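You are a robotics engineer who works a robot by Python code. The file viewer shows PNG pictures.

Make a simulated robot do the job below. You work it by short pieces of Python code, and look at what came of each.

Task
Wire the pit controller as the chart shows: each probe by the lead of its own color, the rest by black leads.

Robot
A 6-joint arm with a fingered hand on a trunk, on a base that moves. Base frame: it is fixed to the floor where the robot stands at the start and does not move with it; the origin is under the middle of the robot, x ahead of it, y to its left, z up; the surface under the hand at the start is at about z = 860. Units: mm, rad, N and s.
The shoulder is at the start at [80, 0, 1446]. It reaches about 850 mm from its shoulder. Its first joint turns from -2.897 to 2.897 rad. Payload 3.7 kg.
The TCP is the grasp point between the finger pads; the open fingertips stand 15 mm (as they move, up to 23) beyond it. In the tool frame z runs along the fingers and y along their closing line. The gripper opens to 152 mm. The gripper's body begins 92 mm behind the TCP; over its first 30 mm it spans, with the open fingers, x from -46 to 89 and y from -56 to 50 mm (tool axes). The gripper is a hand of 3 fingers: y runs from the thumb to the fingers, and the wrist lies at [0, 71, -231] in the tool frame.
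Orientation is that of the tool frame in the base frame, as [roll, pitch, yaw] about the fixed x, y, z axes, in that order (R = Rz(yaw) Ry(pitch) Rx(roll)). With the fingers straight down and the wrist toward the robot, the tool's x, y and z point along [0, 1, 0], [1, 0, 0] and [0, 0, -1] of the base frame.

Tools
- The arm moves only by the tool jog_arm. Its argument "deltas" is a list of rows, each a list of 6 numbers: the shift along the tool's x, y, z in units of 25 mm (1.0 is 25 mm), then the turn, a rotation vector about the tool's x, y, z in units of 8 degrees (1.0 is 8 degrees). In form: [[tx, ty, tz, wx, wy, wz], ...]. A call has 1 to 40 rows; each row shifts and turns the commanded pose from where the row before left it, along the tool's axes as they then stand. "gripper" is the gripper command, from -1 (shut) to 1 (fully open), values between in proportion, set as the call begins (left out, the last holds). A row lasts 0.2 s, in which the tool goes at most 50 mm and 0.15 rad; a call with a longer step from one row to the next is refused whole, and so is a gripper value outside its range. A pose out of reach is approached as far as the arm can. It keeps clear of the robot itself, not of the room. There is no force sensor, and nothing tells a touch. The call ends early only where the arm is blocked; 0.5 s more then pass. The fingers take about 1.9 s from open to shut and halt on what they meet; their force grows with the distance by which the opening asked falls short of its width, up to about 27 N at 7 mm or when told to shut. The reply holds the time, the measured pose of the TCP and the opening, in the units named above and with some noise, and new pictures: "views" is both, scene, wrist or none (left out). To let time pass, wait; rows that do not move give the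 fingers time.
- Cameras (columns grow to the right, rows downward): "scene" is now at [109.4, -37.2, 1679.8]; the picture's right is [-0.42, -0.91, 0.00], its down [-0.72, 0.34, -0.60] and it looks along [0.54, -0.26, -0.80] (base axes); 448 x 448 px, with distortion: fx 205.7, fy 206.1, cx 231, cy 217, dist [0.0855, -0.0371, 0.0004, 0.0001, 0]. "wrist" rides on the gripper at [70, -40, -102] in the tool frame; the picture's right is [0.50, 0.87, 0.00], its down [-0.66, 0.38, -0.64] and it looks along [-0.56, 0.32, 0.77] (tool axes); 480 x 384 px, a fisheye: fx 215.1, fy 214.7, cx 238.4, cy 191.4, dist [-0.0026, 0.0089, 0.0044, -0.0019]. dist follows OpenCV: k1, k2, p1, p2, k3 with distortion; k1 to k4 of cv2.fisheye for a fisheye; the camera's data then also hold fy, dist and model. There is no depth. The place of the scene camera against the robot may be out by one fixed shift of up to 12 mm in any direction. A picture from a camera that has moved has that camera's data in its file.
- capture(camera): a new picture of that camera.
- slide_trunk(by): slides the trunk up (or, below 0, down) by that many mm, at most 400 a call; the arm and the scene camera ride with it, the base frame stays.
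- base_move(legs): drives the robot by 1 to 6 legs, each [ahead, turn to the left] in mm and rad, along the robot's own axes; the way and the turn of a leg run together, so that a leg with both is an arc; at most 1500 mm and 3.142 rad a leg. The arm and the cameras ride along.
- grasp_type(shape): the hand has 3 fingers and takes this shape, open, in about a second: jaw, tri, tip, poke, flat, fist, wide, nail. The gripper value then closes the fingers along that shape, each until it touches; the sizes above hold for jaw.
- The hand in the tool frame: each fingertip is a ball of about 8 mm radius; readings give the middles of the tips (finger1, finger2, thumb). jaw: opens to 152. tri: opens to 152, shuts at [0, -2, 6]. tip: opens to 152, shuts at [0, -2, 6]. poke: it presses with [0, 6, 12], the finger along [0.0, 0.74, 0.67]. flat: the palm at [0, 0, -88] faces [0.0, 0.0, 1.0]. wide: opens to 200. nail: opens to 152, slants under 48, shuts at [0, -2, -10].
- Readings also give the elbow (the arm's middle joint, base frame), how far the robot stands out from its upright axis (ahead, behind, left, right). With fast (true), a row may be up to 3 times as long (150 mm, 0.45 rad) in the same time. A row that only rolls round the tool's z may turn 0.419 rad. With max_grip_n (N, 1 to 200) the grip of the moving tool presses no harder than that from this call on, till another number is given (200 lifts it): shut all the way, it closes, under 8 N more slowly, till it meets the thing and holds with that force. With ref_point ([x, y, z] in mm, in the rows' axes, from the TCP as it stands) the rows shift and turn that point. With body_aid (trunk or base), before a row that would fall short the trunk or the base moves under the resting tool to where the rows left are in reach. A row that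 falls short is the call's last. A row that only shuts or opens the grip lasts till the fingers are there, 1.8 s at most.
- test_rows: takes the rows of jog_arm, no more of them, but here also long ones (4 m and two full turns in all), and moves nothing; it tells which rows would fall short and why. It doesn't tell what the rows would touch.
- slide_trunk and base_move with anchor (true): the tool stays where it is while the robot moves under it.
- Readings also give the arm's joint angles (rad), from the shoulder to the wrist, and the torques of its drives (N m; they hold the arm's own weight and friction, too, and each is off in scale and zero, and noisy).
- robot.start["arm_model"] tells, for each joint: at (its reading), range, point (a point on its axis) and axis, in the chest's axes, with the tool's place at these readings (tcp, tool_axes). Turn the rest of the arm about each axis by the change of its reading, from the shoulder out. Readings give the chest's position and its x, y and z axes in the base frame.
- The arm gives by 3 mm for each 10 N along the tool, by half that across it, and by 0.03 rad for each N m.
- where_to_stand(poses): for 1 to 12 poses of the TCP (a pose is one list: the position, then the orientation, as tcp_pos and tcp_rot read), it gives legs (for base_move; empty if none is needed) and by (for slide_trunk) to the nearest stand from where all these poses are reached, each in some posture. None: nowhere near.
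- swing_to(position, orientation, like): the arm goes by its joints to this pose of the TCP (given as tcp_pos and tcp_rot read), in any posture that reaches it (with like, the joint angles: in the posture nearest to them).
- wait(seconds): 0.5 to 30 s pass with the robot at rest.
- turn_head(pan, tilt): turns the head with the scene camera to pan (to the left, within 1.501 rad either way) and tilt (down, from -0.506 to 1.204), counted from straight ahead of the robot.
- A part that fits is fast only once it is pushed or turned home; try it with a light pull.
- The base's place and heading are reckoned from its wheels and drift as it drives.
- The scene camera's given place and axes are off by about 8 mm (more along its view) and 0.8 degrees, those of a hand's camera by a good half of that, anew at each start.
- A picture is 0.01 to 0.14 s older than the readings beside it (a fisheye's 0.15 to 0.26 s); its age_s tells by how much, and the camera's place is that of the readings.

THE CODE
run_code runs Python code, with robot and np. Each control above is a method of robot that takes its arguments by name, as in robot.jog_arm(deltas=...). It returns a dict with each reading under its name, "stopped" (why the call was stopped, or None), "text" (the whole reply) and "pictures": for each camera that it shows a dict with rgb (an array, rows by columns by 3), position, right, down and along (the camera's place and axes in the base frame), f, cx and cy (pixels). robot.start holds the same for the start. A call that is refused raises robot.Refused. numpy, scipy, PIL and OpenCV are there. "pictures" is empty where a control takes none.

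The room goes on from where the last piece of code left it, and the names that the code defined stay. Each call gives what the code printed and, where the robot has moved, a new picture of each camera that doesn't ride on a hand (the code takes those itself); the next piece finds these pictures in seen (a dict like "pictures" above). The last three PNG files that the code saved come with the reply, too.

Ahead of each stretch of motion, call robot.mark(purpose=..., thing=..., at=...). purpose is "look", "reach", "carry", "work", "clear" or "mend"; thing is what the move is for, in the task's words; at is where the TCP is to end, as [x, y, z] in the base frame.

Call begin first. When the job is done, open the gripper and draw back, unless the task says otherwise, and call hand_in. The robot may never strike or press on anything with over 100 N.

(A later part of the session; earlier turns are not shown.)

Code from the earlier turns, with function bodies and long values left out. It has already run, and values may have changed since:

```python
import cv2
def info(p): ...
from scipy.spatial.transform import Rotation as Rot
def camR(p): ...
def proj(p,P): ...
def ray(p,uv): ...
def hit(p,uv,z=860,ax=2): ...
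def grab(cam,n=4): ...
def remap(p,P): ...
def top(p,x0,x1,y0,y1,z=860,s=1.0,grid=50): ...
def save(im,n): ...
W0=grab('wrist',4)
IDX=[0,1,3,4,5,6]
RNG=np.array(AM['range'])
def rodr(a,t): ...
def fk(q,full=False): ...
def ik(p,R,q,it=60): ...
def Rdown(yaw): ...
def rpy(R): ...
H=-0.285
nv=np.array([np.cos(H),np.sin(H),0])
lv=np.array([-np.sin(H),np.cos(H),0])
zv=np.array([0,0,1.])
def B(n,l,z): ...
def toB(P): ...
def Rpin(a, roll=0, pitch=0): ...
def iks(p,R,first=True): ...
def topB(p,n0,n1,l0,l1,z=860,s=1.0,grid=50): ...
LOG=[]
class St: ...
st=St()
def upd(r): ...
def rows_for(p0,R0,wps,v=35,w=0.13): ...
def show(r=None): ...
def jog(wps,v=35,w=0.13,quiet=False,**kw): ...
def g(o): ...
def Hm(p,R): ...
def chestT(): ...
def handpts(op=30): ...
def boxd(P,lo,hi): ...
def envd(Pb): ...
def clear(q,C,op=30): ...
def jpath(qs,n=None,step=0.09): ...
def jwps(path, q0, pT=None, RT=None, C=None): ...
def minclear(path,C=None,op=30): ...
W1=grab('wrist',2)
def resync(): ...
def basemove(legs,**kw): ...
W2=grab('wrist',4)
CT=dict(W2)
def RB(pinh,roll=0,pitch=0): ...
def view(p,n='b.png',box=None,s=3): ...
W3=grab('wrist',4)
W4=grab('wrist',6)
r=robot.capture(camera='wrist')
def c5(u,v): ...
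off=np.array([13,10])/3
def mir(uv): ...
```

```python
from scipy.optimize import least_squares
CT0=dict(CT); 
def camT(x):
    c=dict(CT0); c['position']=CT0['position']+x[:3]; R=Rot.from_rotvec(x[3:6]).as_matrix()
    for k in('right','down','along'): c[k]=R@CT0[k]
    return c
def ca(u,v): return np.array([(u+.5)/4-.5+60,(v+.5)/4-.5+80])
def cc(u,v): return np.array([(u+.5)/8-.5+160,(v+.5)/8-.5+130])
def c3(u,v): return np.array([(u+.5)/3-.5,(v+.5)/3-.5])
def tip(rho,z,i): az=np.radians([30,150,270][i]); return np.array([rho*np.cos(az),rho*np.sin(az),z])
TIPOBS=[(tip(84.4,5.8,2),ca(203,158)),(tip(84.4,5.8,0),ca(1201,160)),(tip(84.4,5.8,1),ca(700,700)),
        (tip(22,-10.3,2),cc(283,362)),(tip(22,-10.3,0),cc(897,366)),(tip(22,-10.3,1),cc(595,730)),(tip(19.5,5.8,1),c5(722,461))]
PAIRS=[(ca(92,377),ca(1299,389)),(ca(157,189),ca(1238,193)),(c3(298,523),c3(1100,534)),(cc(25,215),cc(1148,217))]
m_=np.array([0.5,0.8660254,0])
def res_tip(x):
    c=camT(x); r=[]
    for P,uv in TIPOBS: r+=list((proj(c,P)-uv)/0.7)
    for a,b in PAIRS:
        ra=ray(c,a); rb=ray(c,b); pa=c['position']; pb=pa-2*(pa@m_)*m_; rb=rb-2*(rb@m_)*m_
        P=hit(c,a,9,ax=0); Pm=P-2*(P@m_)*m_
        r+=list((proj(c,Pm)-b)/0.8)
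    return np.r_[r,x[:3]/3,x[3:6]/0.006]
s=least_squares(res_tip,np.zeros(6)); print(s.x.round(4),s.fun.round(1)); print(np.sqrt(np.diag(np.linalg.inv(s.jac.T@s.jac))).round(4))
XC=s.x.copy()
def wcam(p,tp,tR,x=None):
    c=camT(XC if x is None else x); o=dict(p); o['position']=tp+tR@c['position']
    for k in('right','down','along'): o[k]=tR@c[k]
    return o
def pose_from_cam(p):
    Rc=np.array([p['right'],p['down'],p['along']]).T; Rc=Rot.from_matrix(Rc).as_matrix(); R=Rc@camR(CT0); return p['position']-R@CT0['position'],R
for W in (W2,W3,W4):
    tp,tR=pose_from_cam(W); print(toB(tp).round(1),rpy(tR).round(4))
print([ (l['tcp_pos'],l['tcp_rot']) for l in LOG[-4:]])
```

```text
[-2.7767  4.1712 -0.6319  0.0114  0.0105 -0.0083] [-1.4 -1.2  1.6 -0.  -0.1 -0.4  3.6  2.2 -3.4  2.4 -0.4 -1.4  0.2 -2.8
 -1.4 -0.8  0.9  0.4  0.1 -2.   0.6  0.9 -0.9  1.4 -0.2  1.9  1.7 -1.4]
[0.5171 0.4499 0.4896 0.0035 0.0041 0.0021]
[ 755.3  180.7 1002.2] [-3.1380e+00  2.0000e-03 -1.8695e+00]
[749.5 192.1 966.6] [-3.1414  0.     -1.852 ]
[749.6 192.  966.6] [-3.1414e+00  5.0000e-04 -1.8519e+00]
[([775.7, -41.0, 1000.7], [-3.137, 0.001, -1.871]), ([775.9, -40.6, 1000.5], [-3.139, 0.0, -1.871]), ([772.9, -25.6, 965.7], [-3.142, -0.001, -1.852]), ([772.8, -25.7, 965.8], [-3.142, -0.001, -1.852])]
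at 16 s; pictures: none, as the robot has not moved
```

```python
DT=np.array([np.cos(np.radians(210)),np.sin(np.radians(210)),0])   # pin direction in the tool
GT=np.array([DT,np.cross([0,0,-1.],DT),[0,0,-1.]]).T                 # grasp axes (fwd,left,up) in the tool
PINCH=DT*8.3+np.array([0,0,5.8])
def RG(head,pitch=0,roll=0):
    # head: pin heading in bench deg; pitch>0 leans the hand toward the pin; roll about the pin
    return Rot.from_euler('xyz',[np.radians(roll),0,np.radians(head)+H]).as_matrix()@Rot.from_rotvec([0,-np.radians(pitch)*-1,0]).as_matrix()@GT.T
def tcp_for(pb,R): return B(*pb)-R@PINCH
VIEWS=[]
def look(n=3,name=None):
    p=grab('wrist',n); p['tp']=st.p.copy(); p['tR']=st.R.copy(); p['cp']=st.cp.copy(); p['cR']=st.cR.copy(); p['q']=st.q.copy(); p['tips']=st.tips.copy(); p['name']=name
    VIEWS.append(p); return wcam(p,p['tp'],p['tR'])
for W,l in((W2,LOG[-4]),(W4,LOG[-1])):
    W['tp']=np.array(l['tcp_pos']); W['tR']=Rot.from_euler('xyz',l['tcp_rot']).as_matrix(); VIEWS.append(W)
R=RG(90,6.5); print(toB(R@DT),toB(R@np.array([0,0,-1.])))
def check(wps,op=30,q=None,C=None,v=25,pr=True):
    C=chestT() if C is None else C; Ci=np.linalg.inv(C); q=st.q.copy() if q is None else q
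    p,Rr=st.cp.copy(),st.cR.copy(); path=[]; bad=0
    for wp in wps:
        rv=Rot.from_matrix(Rr.T@wp[1]).as_rotvec(); n=max(1,int(np.ceil(max(np.linalg.norm(wp[0]-p)/v,np.linalg.norm(rv)/0.1))))
        for i in range(1,n+1):
            T=Ci@Hm(p+(wp[0]-p)*i/n,Rr@Rot.from_rotvec(rv*i/n).as_matrix()); q,e=ik(T[:3,3],T[:3,:3],q); path.append(q); bad=max(bad,e)
        p,Rr=wp[0],wp[1]
    P=np.array(path); marg=np.minimum(P-RNG[:,0],RNG[:,1]-P)[:,IDX].min(0)
    if pr: print('ik err %.4f'%bad,'margins',marg.round(2),'maxstep',np.abs(np.diff(np.vstack([P[:1],P]),axis=0)).max().round(2),'qend',q.round(2),minclear(path,C,op))
    return bad,path
V=wcam(W4,W4['tp'],W4['tR'])
save(topB(V,700,820,160,280,z=866.5,s=8,grid=10),'a.png')
wps=[(tcp_for((763,200,900),R),R)]
check(wps);
```

```text
[ 2.40425350e-18  9.93571856e-01 -1.13203214e-01] [1.05330284e-17 1.13203214e-01 9.93571856e-01]
ik err 0.0000 margins [1.85 1.26 0.69 2.32 0.47 0.25] maxstep 0.09 qend [-0.95  0.11  0.    1.7  -0.33 -1.26 -2.75] {'table': 31, 'wall': 279, 'boxes': 52, 'probeL': 65, 'probeR': 503, 'chart': 94}
at 16 s; pictures: a.png
```

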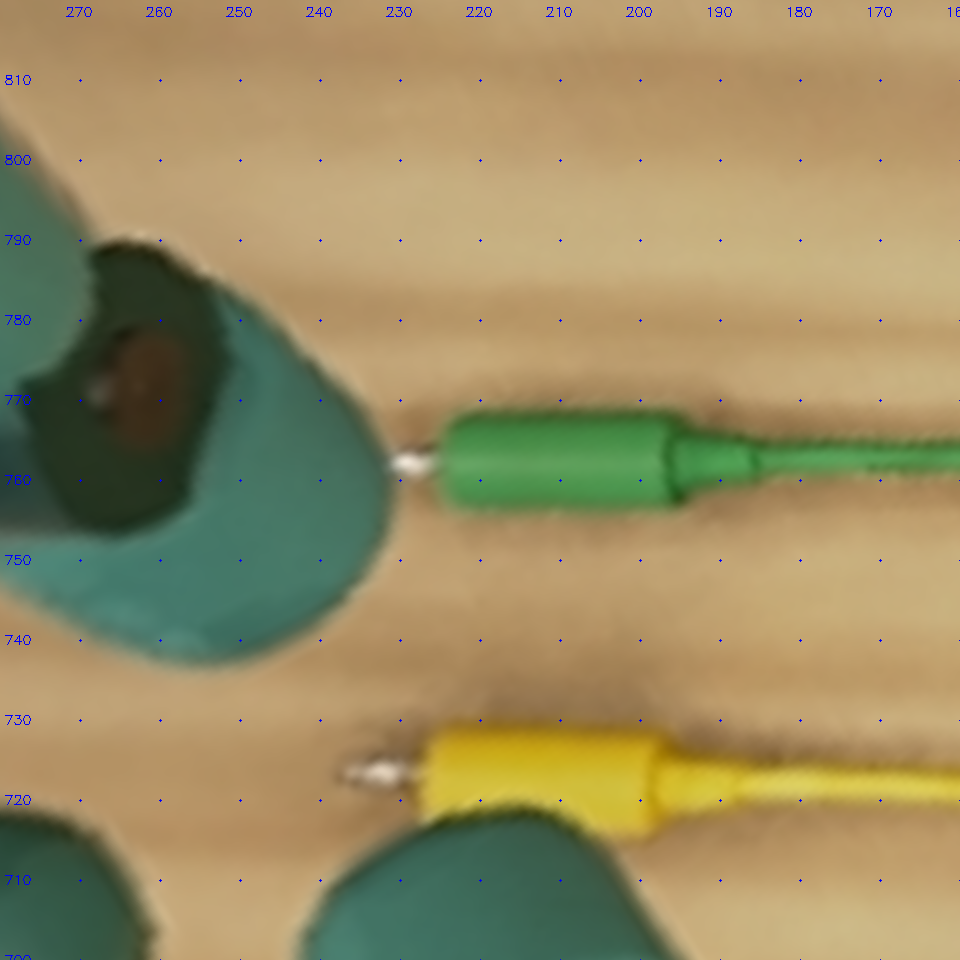

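```python
resync()
robot.mark(purpose='reach',thing='green lead',at=list(tcp_for((763,200,869),R)))
jog(wps,v=20,w=0.1,gripper=g(28))
V=look(4,'g_pre'); view(V)
save(topB(V,700,820,160,280,z=866.5,s=8,grid=10),'a.png')
```

```text
t 17.2 stop None tcpB [764.8 190.2 907.4] err [ 1.8 -2.2  0.7] rerr [ 0.08 -0.29  0.05] open 28.0 
 tips [[19.6, 10.9, 6.0], [-19.0, 10.6, 5.9], [-0.3, -22.4, 5.8]] q [-0.948, 0.11, 0.0, 1.705, -0.332, -1.253, -2.754] chest [ 422.  -86. 1445.]
at 17 s; pictures: scene, b.png, a.png
```

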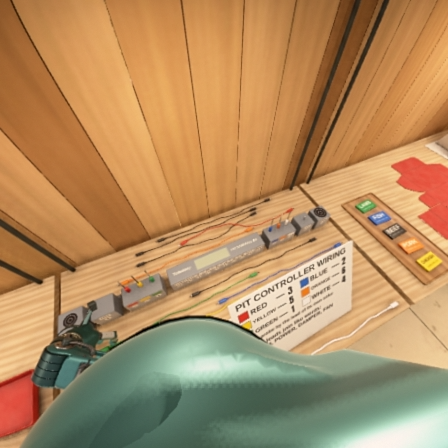

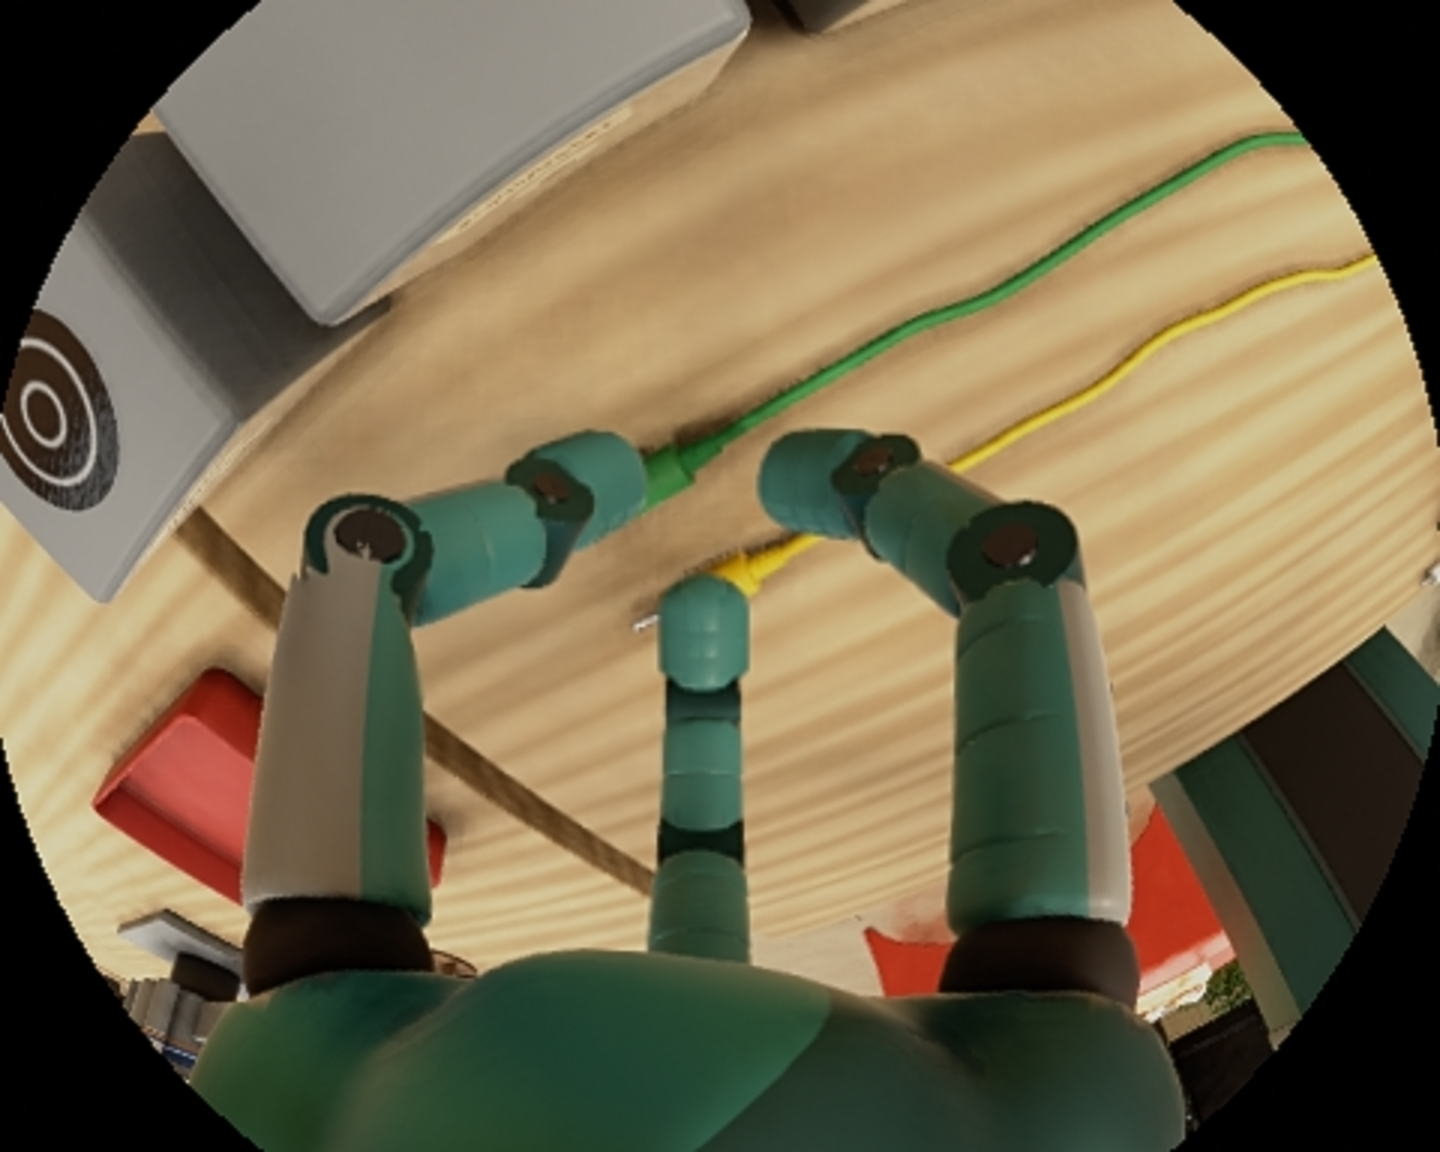

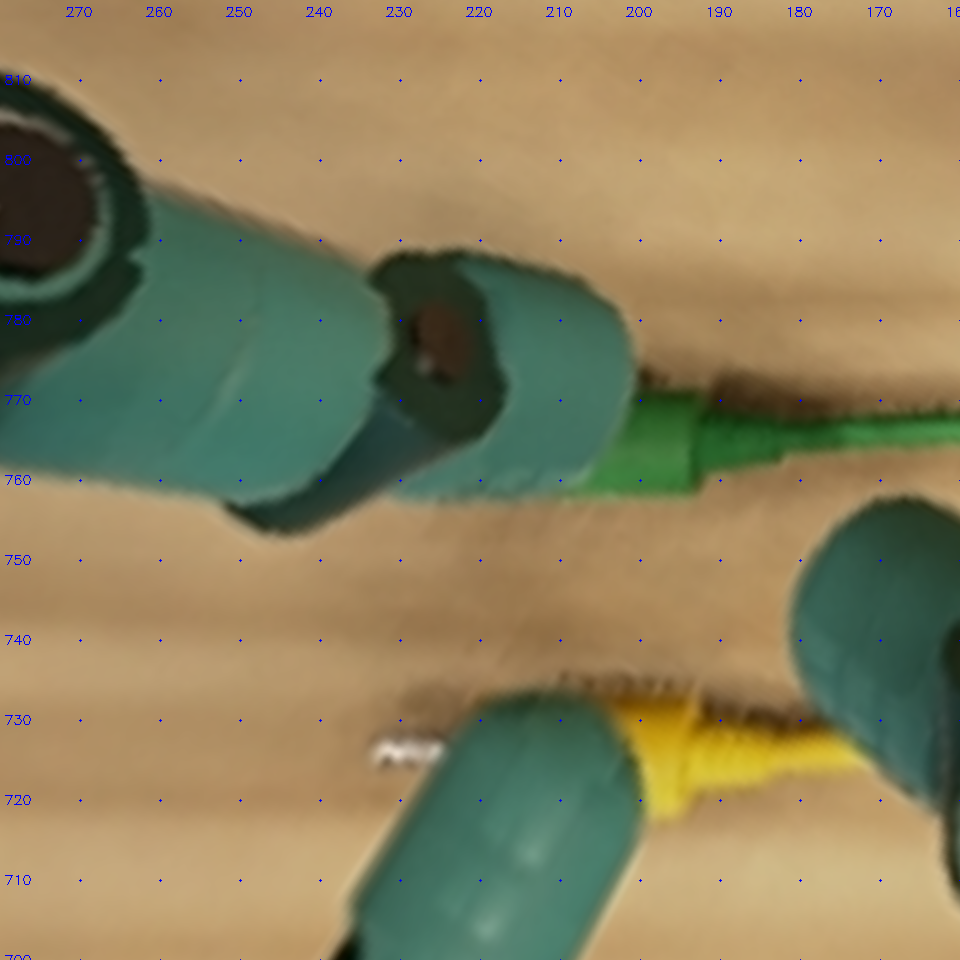

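```python
for l in LOG:
    C=Hm(np.array(l['chest position']),np.array(l['chest axes']).T); T=Hm(np.array(l['tcp_pos']),Rot.from_euler('xyz',l['tcp_rot']).as_matrix())
    Tc=np.linalg.inv(C)@T; F=fk(np.array(l['joint angles']))
    print(l['clock'],l['chest position'],'%.4f'%np.arctan2(C[1,0],C[0,0]),C[2,:2].round(4),l['robot x, y, heading'],'fk-diff',(Tc[:3,3]-F[:3,3]).round(1),np.degrees(Rot.from_matrix(Tc[:3,:3]@F[:3,:3].T).as_rotvec()).round(2))
```

```text
0.0 [0.2, 0.5, 1446.2] 0.0000 [0. 0.] [2.7, -2.5, -0.003] fk-diff [-0.2 -1.6 -0.7] [-0.01 -0.1  -0.12]
0.9 [0.2, 0.5, 1446.2] 0.0000 [-0.0001  0.    ] [2.7, -2.5, -0.003] fk-diff [-0.1 -1.6 -0.6] [-0.01 -0.11 -0.12]
4.0 [-0.2, 1.0, 1446.2] 0.0000 [ 0.0002 -0.0004] [2.7, -2.5, -0.003] fk-diff [-0.9 -0.8 -1.9] [-0.02 -0.09  0.11]
7.0 [-0.3, 0.5, 1446.2] 0.0000 [0.0003 0.    ] [2.7, -2.5, -0.003] fk-diff [-0.  -0.8 -0.2] [-0.02  0.02  0.13]
11.6 [380.2, -202.4, 1444.9] -0.2984 [0.0018 0.0001] [379.9, -201.3, -0.303] fk-diff [0.2 0.1 0.5] [-0.07 -0.07 -0.14]
12.5 [383.1, -202.0, 1445.8] -0.2983 [-0.0005 -0.0001] [379.9, -201.3, -0.303] fk-diff [-1.5 -0.5  0.1] [-0.09 -0.05 -0.11]
15.1 [382.6, -201.8, 1445.8] -0.2982 [ 0.     -0.0001] [379.9, -201.3, -0.303] fk-diff [-1.1 -0.3 -1.2] [-0.07  0.16 -0.12]
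15.6 [382.6, -201.9, 1445.8] -0.2982 [ 0.     -0.0001] [379.9, -201.3, -0.303] fk-diff [-0.9  0.7 -0.2] [-0.02  0.02 -0.05]
17.2 [381.3, -200.9, 1445.0] -0.2982 [ 0.     -0.0001] [379.9, -201.3, -0.303] fk-diff [ 1.9 -1.9  1.4] [ 0.07 -0.12 -0.02]
at 17 s; pictures: none, as the robot has not moved
```

```python
CF=Hm(np.array([381.7,-201.7,1445.5]),Rot.from_euler('z',-0.2983).as_matrix())
def chestT(): return CF
def est(q=None):
    T=CF@fk(st.q if q is None else q); return T[:3,3],T[:3,:3]
W2['q']=np.array(LOG[4]['joint angles']); W4['q']=(np.array(LOG[6]['joint angles'])+np.array(LOG[7]['joint angles']))/2
for p in VIEWS: p['tp'],p['tR']=est(p['q'])
ep,eR=est(); print(toB(ep-st.cp),np.degrees(Rot.from_matrix(eR@st.cR.T).as_rotvec()))
st.cp=st.cp+0.7*(ep-st.cp); st.cR=Rot.from_rotvec(0.5*Rot.from_matrix(eR@st.cR.T).as_rotvec()).as_matrix()@st.cR
def show(r=None):
    r=r or st.r; ep,eR=est()
    print('t',r['clock'],'stop',r['stopped'],'pinch',toB(ep+eR@PINCH).round(1),'fk-cmd',toB(ep-st.cp).round(1),toB(np.degrees(Rot.from_matrix(eR@st.cR.T).as_rotvec())).round(2),'read-cmd',toB(st.p-st.cp).round(1),'open',r['opening'],'\n  tips',r['fingertips'],'q',r['joint angles'],'tq',r['joint torques'])
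def look(n=3,name=None):
    p=grab('wrist',n); ep,eR=est(); p['tp']=(ep+st.cp)/2; p['tR']=Rot.from_rotvec(0.5*Rot.from_matrix(eR@st.cR.T).as_rotvec()).as_matrix()@st.cR
    p['cp']=st.cp.copy(); p['cR']=st.cR.copy(); p['q']=st.q.copy(); p['tips']=st.tips.copy(); p['name']=name; p['CF']=CF.copy()
    VIEWS.append(p); return wcam(p,p['tp'],p['tR'])
def Vw(i): p=VIEWS[i]; return wcam(p,p['tp'],p['tR'])
PL=dict(L=28.,r=6.5,pin=13.,rp=2.,rel=12.)
def dirv(head,pitch=0): h=np.radians(head)+H; p=np.radians(pitch); return np.array([np.cos(h)*np.cos(p),np.sin(h)*np.cos(p),np.sin(p)])
def plug_lines(c,rear,d):
    a=np.cross(d,[0.01,0.02,1.]); a/=np.linalg.norm(a); b=np.cross(d,a); th=np.linspace(0,2*np.pi,25)[:,None]; circ=np.cos(th)*a+np.sin(th)*b
    s=np.cross(d,rear-c['position']); s/=np.linalg.norm(s); L=PL['L']; r=PL['r']; e=rear+d*(L+PL['pin'])
    return [rear+circ*r,rear+d*L+circ*r,np.array([rear+s*r,rear+s*r+d*L]),np.array([rear-s*r,rear-s*r+d*L]),np.array([rear+d*L+s*2,e+s*2,e-s*2,rear+d*L-s*2])]
def overlay(c,lines,center=None,half=45,s=8,pts=()):
    uv=[proj(c,l) for l in lines]; ctr=np.vstack(uv).mean(0) if center is None else np.array(center)
    x0,y0=int(ctr[0]-half),int(ctr[1]-half); M=np.array([[s,0,-x0*s+(s-1)/2],[0,s,-y0*s+(s-1)/2]],float)
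    im=cv2.warpAffine(c['rgb'],M,(2*half*s,2*half*s),flags=cv2.INTER_CUBIC)
    for u in uv: cv2.polylines(im,[np.round((u@M[:,:2].T+M[:,2])*16).astype(np.int32)],False,(255,0,255),1,cv2.LINE_AA,4)
    for P in pts:
        u=proj(c,P)@M[:,:2].T+M[:,2]; cv2.drawMarker(im,(int(round(u[0])),int(round(u[1]))),(0,255,255),cv2.MARKER_CROSS,9,1)
    return im
ims=[]
for i in range(3):
    c=Vw(i); ims.append(overlay(c,plug_lines(c,B(762.8,194,866.5),dirv(90))+plug_lines(c,B(722.3,197,866.5),dirv(89)),half=40,s=7))
save(np.hstack(ims),'a.png')
```

```text
[ 0.46739747 -0.96261325 -0.18814069] [ 0.06125244 -0.15997541  0.07081065]
at 17 s; pictures: a.png
```

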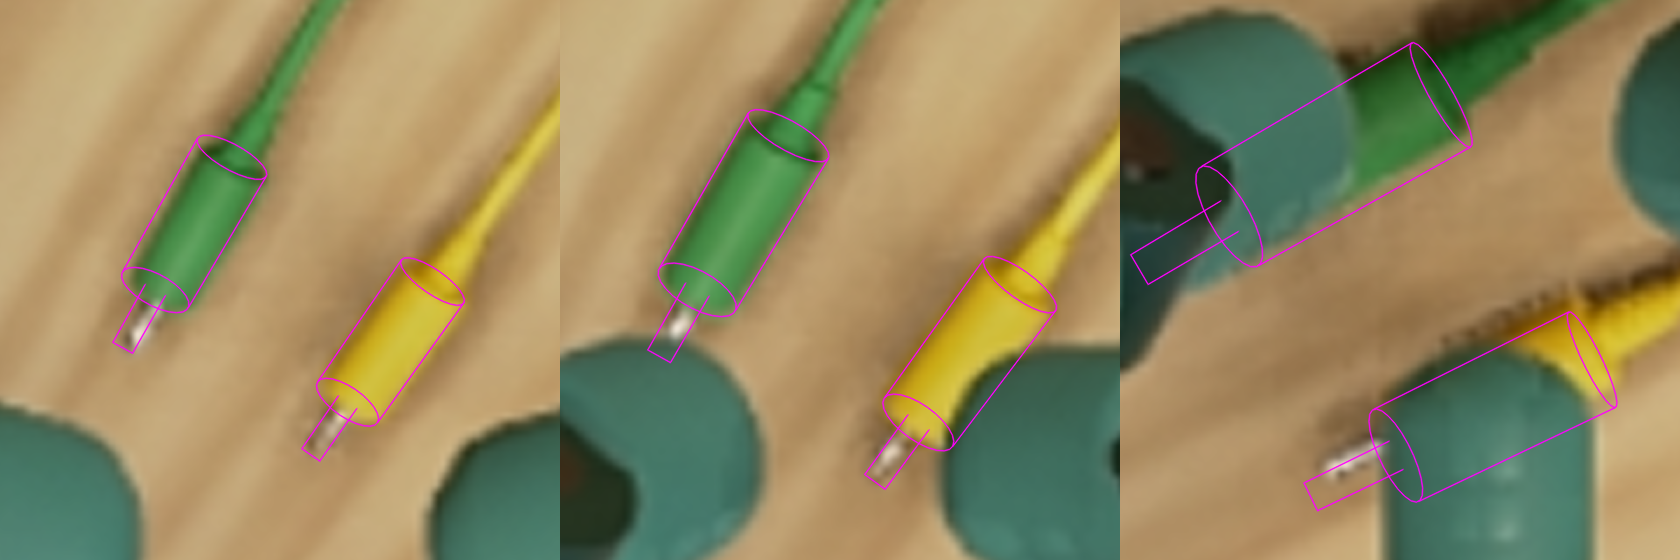

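```python
def woodmask(rgb):
    f=rgb.astype(float); r,g_,b=f[...,0],f[...,1],f[...,2]
    m=(r>g_)&(g_>b+8)&(r-b>30)&(r-b<110)&(r>70)&(r-g_<55)&(g_-b<65)
    return m
def rect(c,n0,n1,l0,l1,z,s=1.):
    ns=np.arange(n1,n0,-1/s); ls=np.arange(l1,l0,-1/s); P=ns[:,None,None]*nv+ls[None,:,None]*lv+z*zv
    uv=proj(c,P).astype(np.float32); im=cv2.remap(c['rgb'].astype(np.float32),uv[...,0],uv[...,1],cv2.INTER_CUBIC)
    mk=cv2.erode(woodmask(cv2.GaussianBlur(c['rgb'],(0,0),0.7)).astype(np.uint8),np.ones((5,5),np.uint8))
    m=cv2.remap(mk,uv[...,0],uv[...,1],cv2.INTER_NEAREST)>0
    m&=np.hypot(uv[...,0]-238,uv[...,1]-191)<228
    return im,m,P
def matches(i,j,reg,zt,win=24):
    a,ma,P=rect(Vw(i),*reg,zt); b,mb,_=rect(Vw(j),*reg,zt); m=(ma&mb).astype(np.float32)
    def hp(x):
        x=np.log(np.maximum(x[...,1]+x[...,2],1)); G=lambda v,s:cv2.GaussianBlur(v,(0,0),s)
        return (G(x*m,1.5)/np.maximum(G(m,1.5),1e-3)-G(x*m,7)/np.maximum(G(m,7),1e-3))
    a=hp(a); b=hp(b); out=[]
    for y in range(8,a.shape[0]-win-8,win*2//3):
        for x in range(8,a.shape[1]-win-8,win*2//3):
            if m[y-5:y+win+5,x-5:x+win+5].min()<1: continue
            t=a[y:y+win,x:x+win]; d=np.zeros(2); gy,gx=np.gradient(t); J=np.c_[gx.ravel(),gy.ravel()]; A=J.T@J
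            for it in range(12):
                w=cv2.getRectSubPix(b,(win,win),(x+(win-1)/2+d[0],y+(win-1)/2+d[1])); w=(w-w.mean())/(w.std()+1e-9)*t.std(); e=(t-t.mean()-w).ravel()
                d+=np.linalg.solve(A+0.03*np.trace(A)*np.eye(2),J.T@e)
                if np.abs(d).max()>6: break
            ncc=1-e.var()/2/t.var()
            if ncc<0.9 or np.abs(d).max()>6 or t.std()<0.008: continue
            p0=B(reg[1]-(y+(win-1)/2),reg[3]-(x+(win-1)/2),zt); p1=p0-d[1]*nv-d[0]*lv
            ev,U=np.linalg.eigh(A); u=U[:,1]; nrm=-u[1]*nv-u[0]*lv
            out.append((i,j,proj(Vw(i),p0),proj(Vw(j),p1),nrm))
    return out
MT=[]
for i,j in((0,1),(0,2),(1,2)):
    m=matches(i,j,(440,840,-60,380),860); print(i,j,len(m)); MT+=m
def rays(c,UV):
    UV=np.atleast_2d(UV); u=(UV[:,0]-c['cx'])/c['f']; v=(UV[:,1]-c['cy'])/c['fy']; d=c['dist']; td=np.hypot(u,v); th=td.copy()
    for i in range(12): th=td/(1+d[0]*th**2+d[1]*th**4+d[2]*th**6+d[3]*th**8)
    k=np.sin(th)/np.maximum(td,1e-9); return np.c_[u*k,v*k,np.cos(th)]@camR(c)
def hits(c,UV,z):
    r=rays(c,UV); return c['position']+r*((z-c['position'][2])/r[:,2])[:,None]
def ba(MT,vs,PTS=[],tipw=0.5,sp=0.35,sr=0.0012):
    nvw=len(vs); grp={}
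    for m in MT: grp.setdefault((m[0],m[1]),[]).append(m)
    grp={k:[np.array([m[t] for m in v]) for t in(2,3,4)] for k,v in grp.items()}
    def cams(x):
        return {v:wcam(VIEWS[v],VIEWS[v]['tp']+x[7+6*k:10+6*k],Rot.from_rotvec(x[10+6*k:13+6*k]).as_matrix()@VIEWS[v]['tR'],x[:6]) for k,v in enumerate(vs)}
    def f(x):
        cs=cams(x); r=[res_tip(x[:6])[:-6]*tipw,x[:3]/3,x[3:6]/0.006,(x[7:7+6*nvw].reshape(-1,6)/np.r_[[sp]*3,[sr]*3]).ravel()]
        for (i,j),(a,b,nr) in grp.items(): r.append(((hits(cs[i],a,x[6])-hits(cs[j],b,x[6]))*nr).sum(1)/0.6)
        X=x[7+6*nvw:].reshape(-1,3)
        for k,ob in enumerate(PTS):
            for v,uv,sg in ob['obs']: r.append((proj(cs[v],X[k])-uv)/sg)
        return np.concatenate(r)
    x0=np.r_[XC,860,np.zeros(6*nvw),np.array([p['P'] for p in PTS]).ravel()]
    s=least_squares(f,x0,loss='soft_l1',x_scale='jac'); sd=np.sqrt(np.diag(np.linalg.inv(s.jac.T@s.jac)))
    print('cam',s.x[:6].round(4),'zt',s.x[6].round(2),'sd',sd[:7].round(4),'rms',np.sqrt(np.mean(s.fun**2)).round(2)); return s
s=ba(MT,[0,1,2]); print(s.x[7:].reshape(-1,6).round(4))
```

```text
0 1 151
0 2 23
1 2 21
cam [-1.8171e+00  2.5947e+00 -2.3090e-01 -1.5000e-03  4.5000e-03 -1.0000e-02] zt 850.96 sd [0.9616 0.5617 1.0903 0.0037 0.0064 0.004  2.2247] rms 0.72
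[[ 5.0120e-01 -4.0150e-01  9.4600e-02 -4.0000e-04  4.0000e-04  5.0000e-04]
 [-1.1694e+00  4.1160e-01 -8.1920e-01  5.0000e-04 -9.0000e-04  8.0000e-04]
 [ 4.8800e-02 -2.8000e-03  3.0630e-01 -5.0000e-04  4.0000e-04 -9.2000e-03]]
at 17 s; pictures: none, as the robot has not moved
```

```python
r=upd(robot.wait(seconds=0.5)); show()
V=look(4,'g_pre2')
a=VIEWS[2]['rgb'].astype(int); b=VIEWS[3]['rgb'].astype(int)
save(cv2.resize(np.clip((a-b)*3+128,0,255).astype(np.uint8),None,fx=2,fy=2),'a.png')
MT=[]
for i,j in((0,1),(0,3),(1,3)):
    m=matches(i,j,(440,840,-60,380),857,win=20); print(i,j,len(m)); MT+=m
s=ba(MT,[0,1,3]); print(s.x[7:].reshape(-1,6).round(4))
```

```text
t 17.7 stop None pinch [763.6 199.2 900.4] fk-cmd [ 0.3 -0.1  0.5] [ 0.23 -0.21  0.07] read-cmd [ 1.5 -1.6  1.1] open 28.0 
  tips [[19.6, 10.9, 6.0], [-19.0, 10.6, 5.9], [-0.3, -22.4, 5.8]] q [-0.948, 0.108, 0.0, 1.709, -0.332, -1.251, -2.754] tq [-0.04, 8.27, -0.86, 4.95, -0.31, 0.64, -0.05]
0 1 236
0 3 174
1 3 115
cam [-4.2930e-01  3.3377e+00 -5.6790e-01  6.3000e-03 -2.9000e-03 -5.9000e-03] zt 858.41 sd [0.7047 0.4999 0.891  0.0025 0.0027 0.0036 2.1379] rms 0.38
[[ 3.8900e-02 -2.2260e-01 -2.2560e-01 -7.0000e-04  1.0000e-04 -2.0000e-04]
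 [-1.0332e+00  2.4020e-01 -1.1540e-01 -2.0000e-04 -2.0000e-04  0.0000e+00]
 [ 5.3460e-01 -1.0200e-02  5.7690e-01  1.2000e-03  4.0000e-04  0.0000e+00]]
at 18 s; pictures: scene, a.png
```

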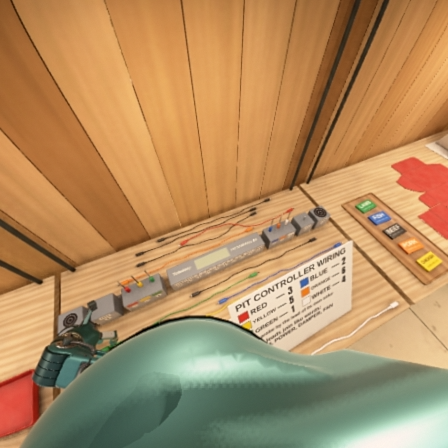

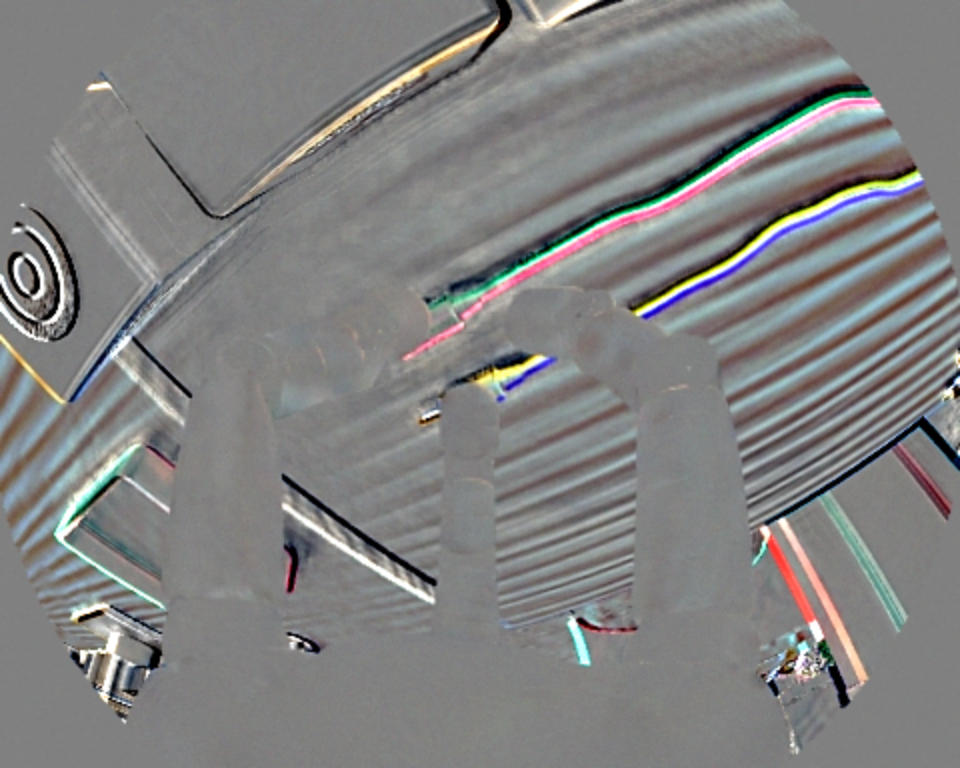

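```python
XC=s.x[:6].copy(); ZT=859.
ims=[]
for i in (0,1,3):
    c=Vw(i); ims.append(overlay(c,plug_lines(c,B(763,194.5,ZT+6.5),dirv(90))+plug_lines(c,B(722.3,197.5,ZT+6.5),dirv(89)),half=40,s=7))
save(np.hstack(ims),'a.png')
# box and jack heights
c0,c1=Vw(0),Vw(1)
def tri(obs):
    A=np.zeros((3,3)); b=np.zeros(3)
    for c,uv in obs:
        r=ray(c,uv); M=np.eye(3)-np.outer(r,r); A+=M; b+=M@c['position']
    return np.linalg.solve(A,b)
def front(c,n,l0,l1,z0,z1,s=4,grid=10):
    zs=np.arange(z1,z0,-1/s); ls=np.arange(l1,l0,-1/s); im=remap(c,n*nv+ls[None,:,None]*lv+zs[:,None,None]*zv).copy()
    for z in np.arange(np.ceil(z0/grid)*grid,z1,grid):
        r=int(round((z1-z)*s)); cv2.putText(im,str(int(z)),(2,r+4),0,0.4,(0,0,255),1)
        for y in np.arange(np.ceil(l0/grid)*grid,l1,grid): cv2.circle(im,(int(round((l1-y)*s)),r),1,(0,0,255),-1)
    for y in np.arange(np.ceil(l0/grid/2)*grid*2,l1,grid*2): cv2.putText(im,str(int(y)),(int(round((l1-y)*s))-12,12),0,0.4,(0,0,255),1)
    return im
save(np.vstack([front(c,840,120,320,845,945,s=4) for c in (c0,c1)]),'b.png')
save(np.hstack([topB(Vw(i),820,920,130,320,z=928,s=3,grid=20) for i in(0,1,3)]),'c.png')
```

```text
at 18 s; pictures: a.png, b.png, c.png
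```

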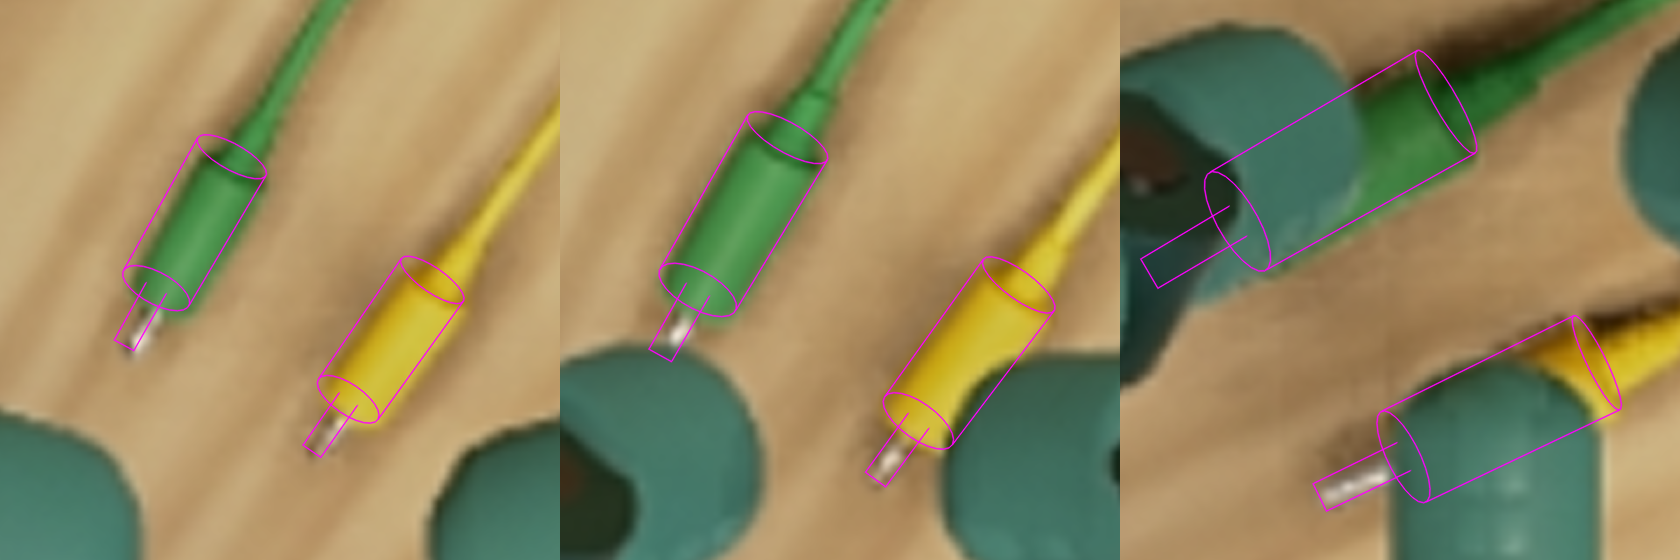

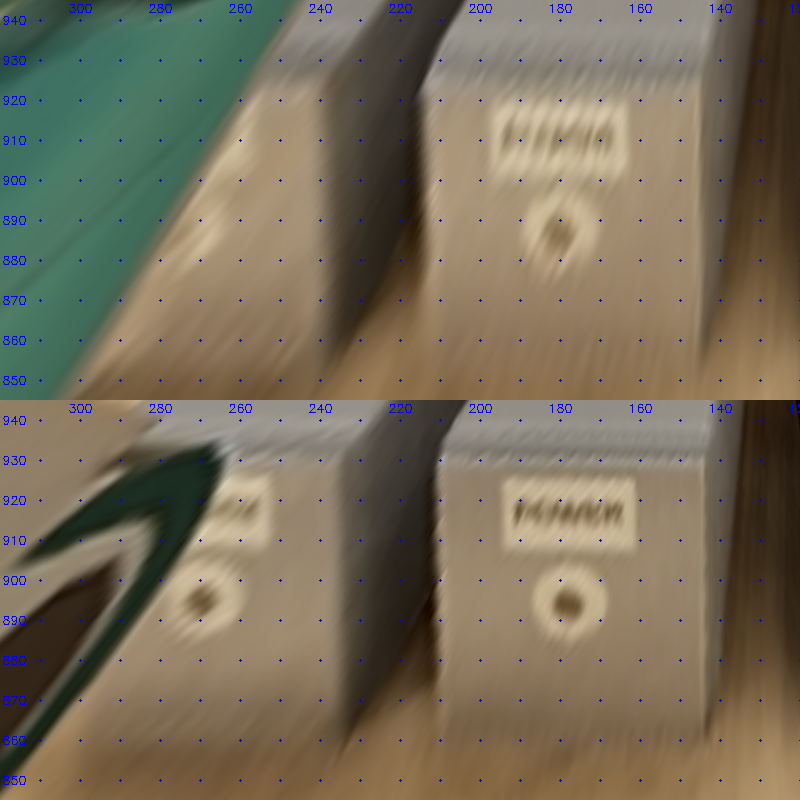

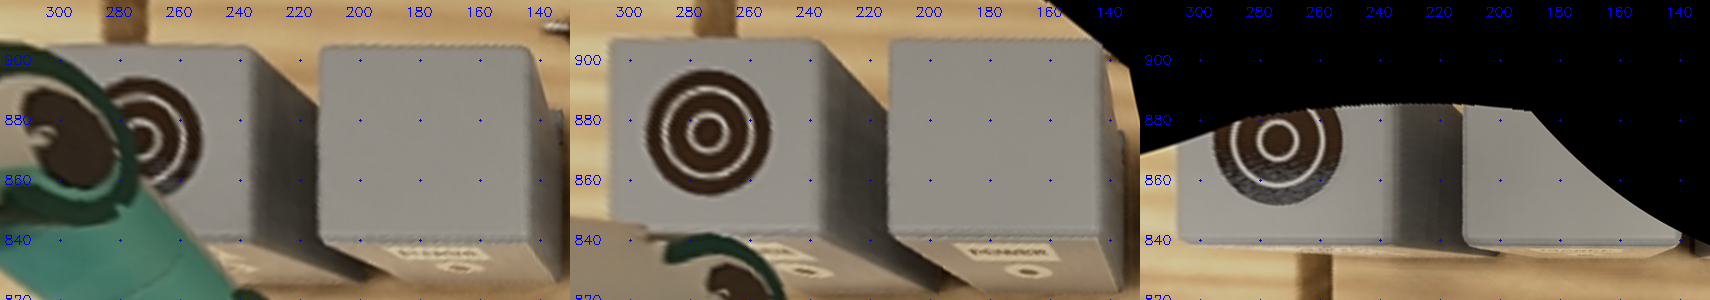

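```python
def jog(wps,v=35,w=0.13,quiet=False,hold=2,**kw):
    rows,p,R=rows_for(st.cp,st.cR,wps,v,w) if wps else ([],st.cp,st.cR)
    rows+=[[0.]*6]*hold
    while rows:
        r=upd(robot.jog_arm(deltas=rows[:40],**kw)); rows=rows[40:]
        if r['stopped']: print('STOPPED',r['text']); st.cp,st.cR=est(); return r
    st.cp=p; st.cR=R
    if not quiet: show()
    return r
R=RG(90,6.5)
robot.mark(purpose='reach',thing='green lead',at=list(tcp_for((762.7,199.5,870),R)))
jog([(tcp_for((762.7,199.5,878),R),R,15),(tcp_for((762.7,199.5,870),R),R,5)])
V=look(4,'g_down')
save(overlay(V,plug_lines(V,B(762.7,195,ZT+6.5),dirv(90)),half=60,s=8,pts=[st.cp+st.cR@t for t in st.tips]),'a.png')
```

```text
t 18.9 stop None pinch [763.  199.1 870.4] fk-cmd [ 0.3 -0.4  0.4] [ 0.22 -0.18  0.02] read-cmd [0.2 1.  1.6] open 28.0 
  tips [[19.6, 10.9, 6.0], [-19.0, 10.6, 5.9], [-0.3, -22.4, 5.8]] q [-0.949, 0.103, 0.0, 1.602, -0.347, -1.148, -2.712] tq [-0.4, 7.92, -0.41, 5.01, -0.21, 0.59, -0.05]
at 19 s; pictures: scene, a.png
```

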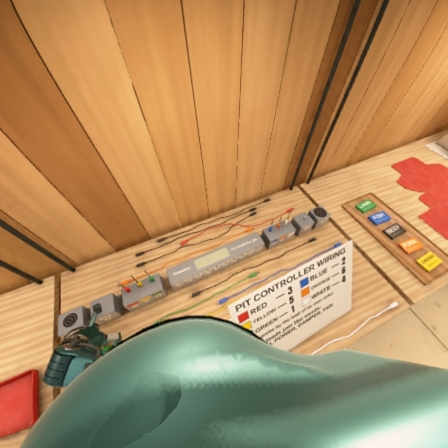

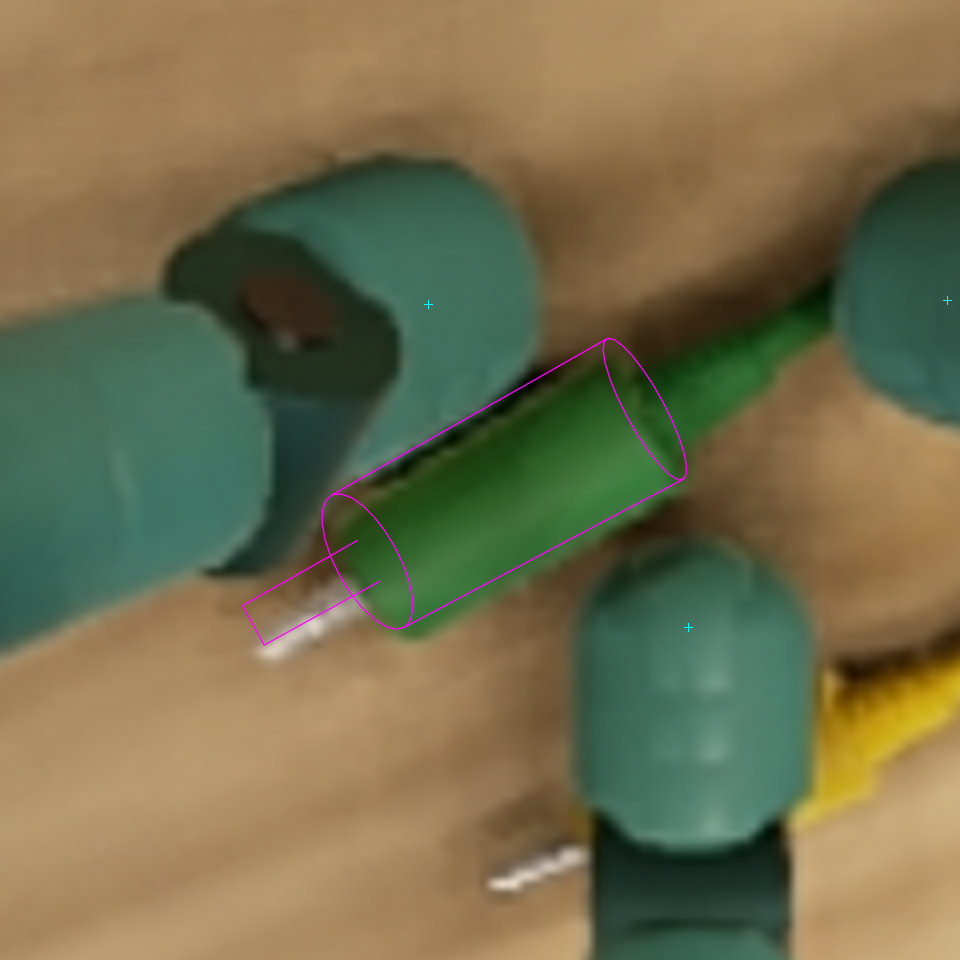

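```python
robot.mark(purpose='reach',thing='green lead',at=list(st.cp))
jog([],hold=5,gripper=g(11),max_grip_n=20)
V=look(4,'g_closed')
save(overlay(V,plug_lines(V,B(762.7,195,ZT+6.5),dirv(90)),half=60,s=8,pts=[st.cp+st.cR@t for t in st.tips]),'a.png')
```

```text
t 21.0 stop None pinch [763.  199.1 870.4] fk-cmd [ 0.3 -0.4  0.4] [ 0.22 -0.18  0.02] read-cmd [0.2 1.2 1.7] open 10.5 
  tips [[11.8, 6.5, 6.3], [-12.0, 7.4, 6.1], [0.7, -14.3, 6.3]] q [-0.949, 0.103, 0.0, 1.602, -0.347, -1.148, -2.712] tq [-0.12, 7.42, -0.47, 4.47, -0.22, 0.47, -0.14]
at 21 s; pictures: scene, a.png
```

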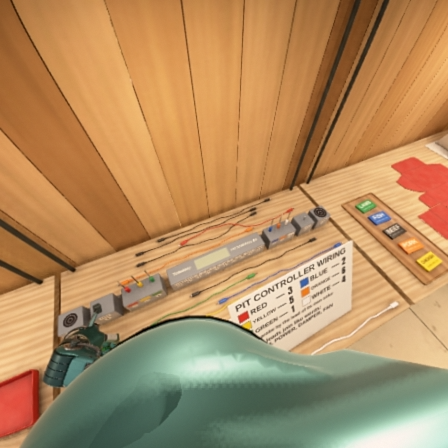

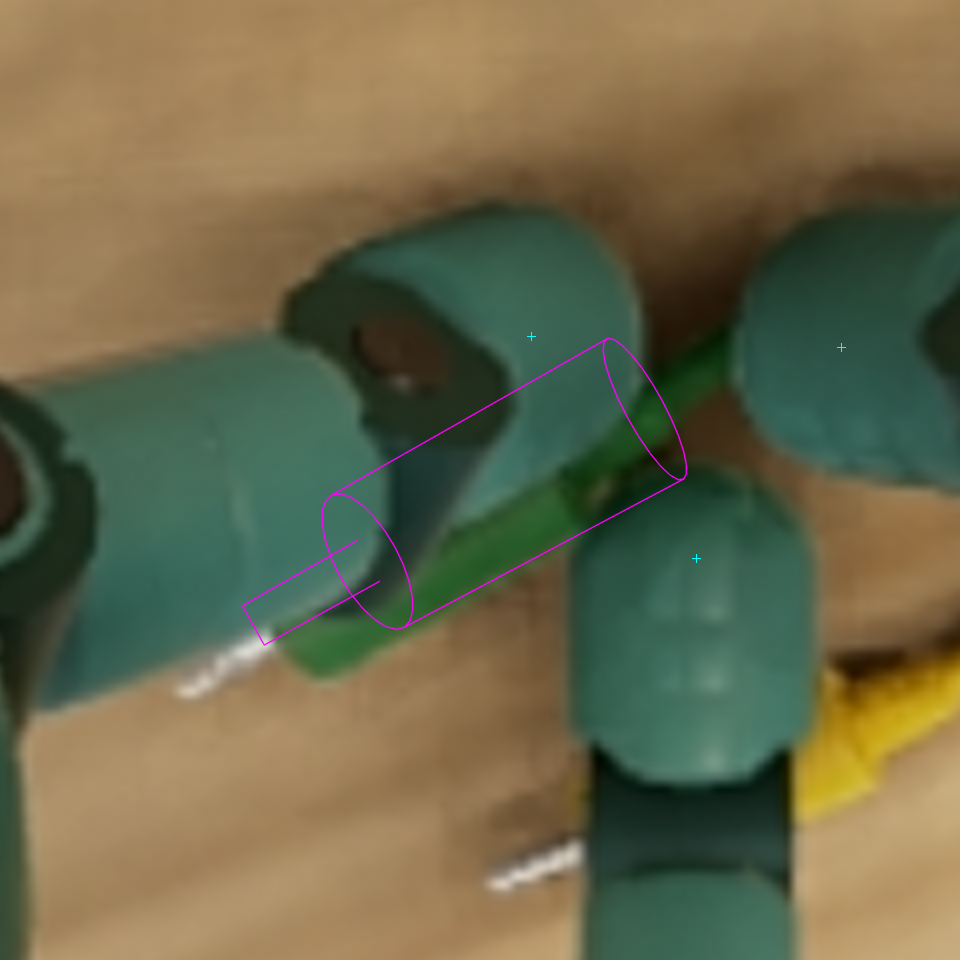

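```python
robot.mark(purpose='mend',thing='green lead',at=list(tcp_for((762.7,207,880),R)))
jog([(tcp_for((762.7,199.5,878),R),R,8)],hold=0,quiet=True)
jog([(tcp_for((762.5,208,882),R),R,5)],gripper=g(23),hold=3)
V=look(4,'g_up')
save(overlay(V,plug_lines(V,B(762.7,204,860+6.5),dirv(90)),half=60,s=8,pts=[st.cp+st.cR@t for t in st.tips]),'a.png')
```

```text
t 22.8 stop None pinch [761.6 207.6 881.8] fk-cmd [-0.9 -0.5 -0.2] [ 0.19 -0.17  0.07] read-cmd [-0.7 -1.   0.7] open 21.9 
  tips [[17.5, 10.0, 6.1], [-16.8, 10.3, 5.4], [0.5, -19.8, 6.0]] q [-0.967, 0.122, 0.0, 1.621, -0.351, -1.19, -2.709] tq [-0.26, 8.16, -0.7, 5.0, -0.25, 0.66, -0.11]
at 23 s; pictures: scene, a.png
```

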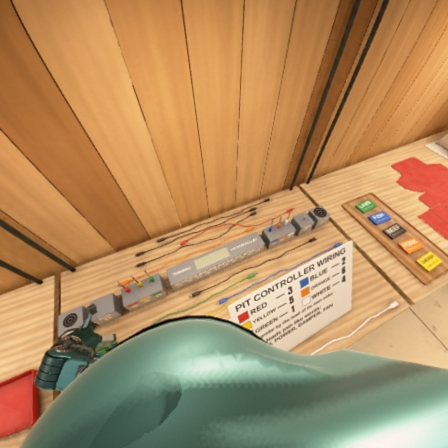

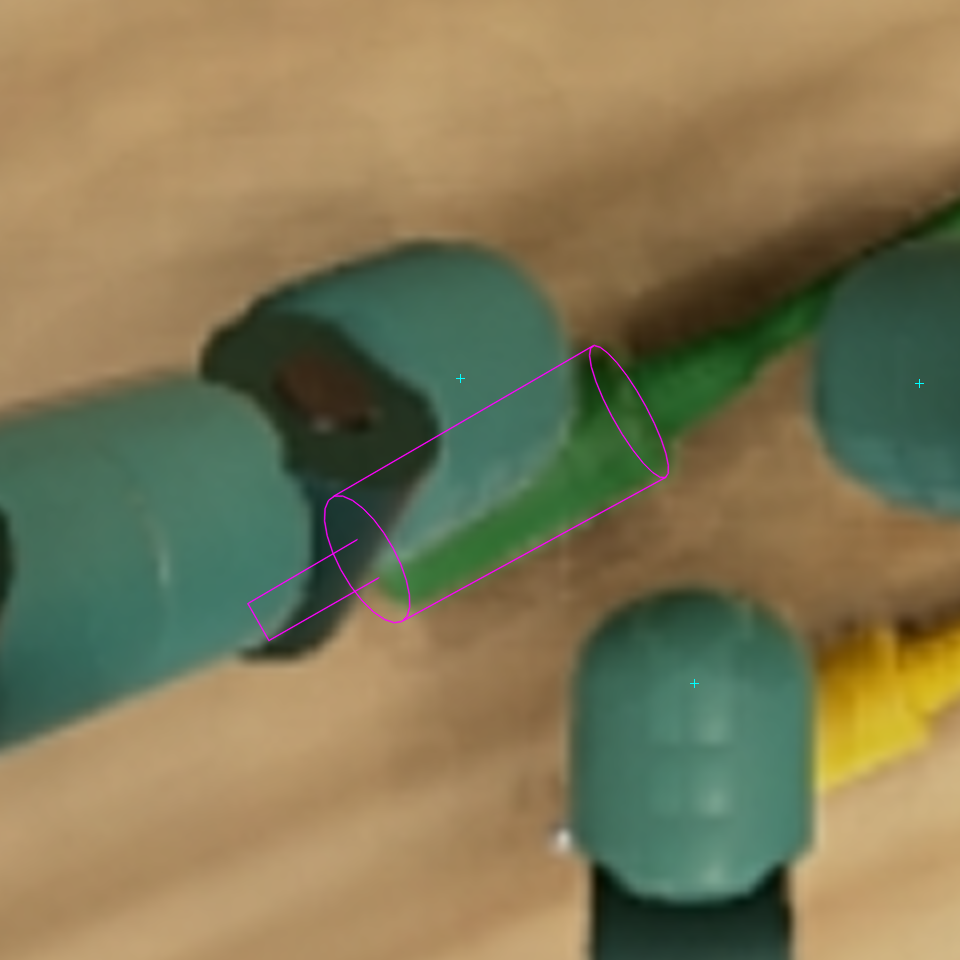

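```python
R=RG(88.5,6.5)
robot.mark(purpose='reach',thing='green lead',at=list(tcp_for((763.6,212,870),R)))
jog([(tcp_for((763.6,212,879),R),R,6),(tcp_for((763.6,212,870),R),R,4)])
V=look(3,'g_down2'); im1=overlay(V,plug_lines(V,B(763.2,203.5,866.5),dirv(88)),center=(225,172),half=50,s=8,pts=[st.cp+st.cR@t for t in st.tips])
jog([],hold=4,gripper=g(10),max_grip_n=20)
V=look(3,'g_closed2'); im2=overlay(V,plug_lines(V,B(763.2,203.5,866.5),dirv(88)),center=(225,172),half=50,s=8,pts=[st.cp+st.cR@t for t in st.tips])
save(np.hstack([im1,im2]),'a.png')
```

```text
t 24.1 stop None pinch [763.8 212.  870.6] fk-cmd [ 0.2 -0.   0.7] [-0.1  -0.06 -0.01] read-cmd [-0.8  0.6  0.8] open 22.0 
  tips [[17.5, 10.0, 6.1], [-16.8, 10.3, 5.4], [0.5, -19.8, 6.0]] q [-0.974, 0.143, 0.0, 1.552, -0.377, -1.162, -2.658] tq [-0.32, 9.51, -0.35, 4.94, -0.25, 0.64, -0.12]
t 25.8 stop None pinch [763.9 212.7 872. ] fk-cmd [0.3 0.7 2. ] [ 0.05 -0.09  0.05] read-cmd [-1.3  0.5  2.9] open 11.1 
  tips [[6.8, 4.2, 3.3], [-10.5, 5.8, 4.6], [0.0, -11.3, 4.3]] q [-0.974, 0.143, 0.0, 1.557, -0.375, -1.164, -2.66] tq [0.12, 7.88, -0.92, 3.98, -0.22, 0.49, -0.09]
at 26 s; pictures: scene, a.png
```

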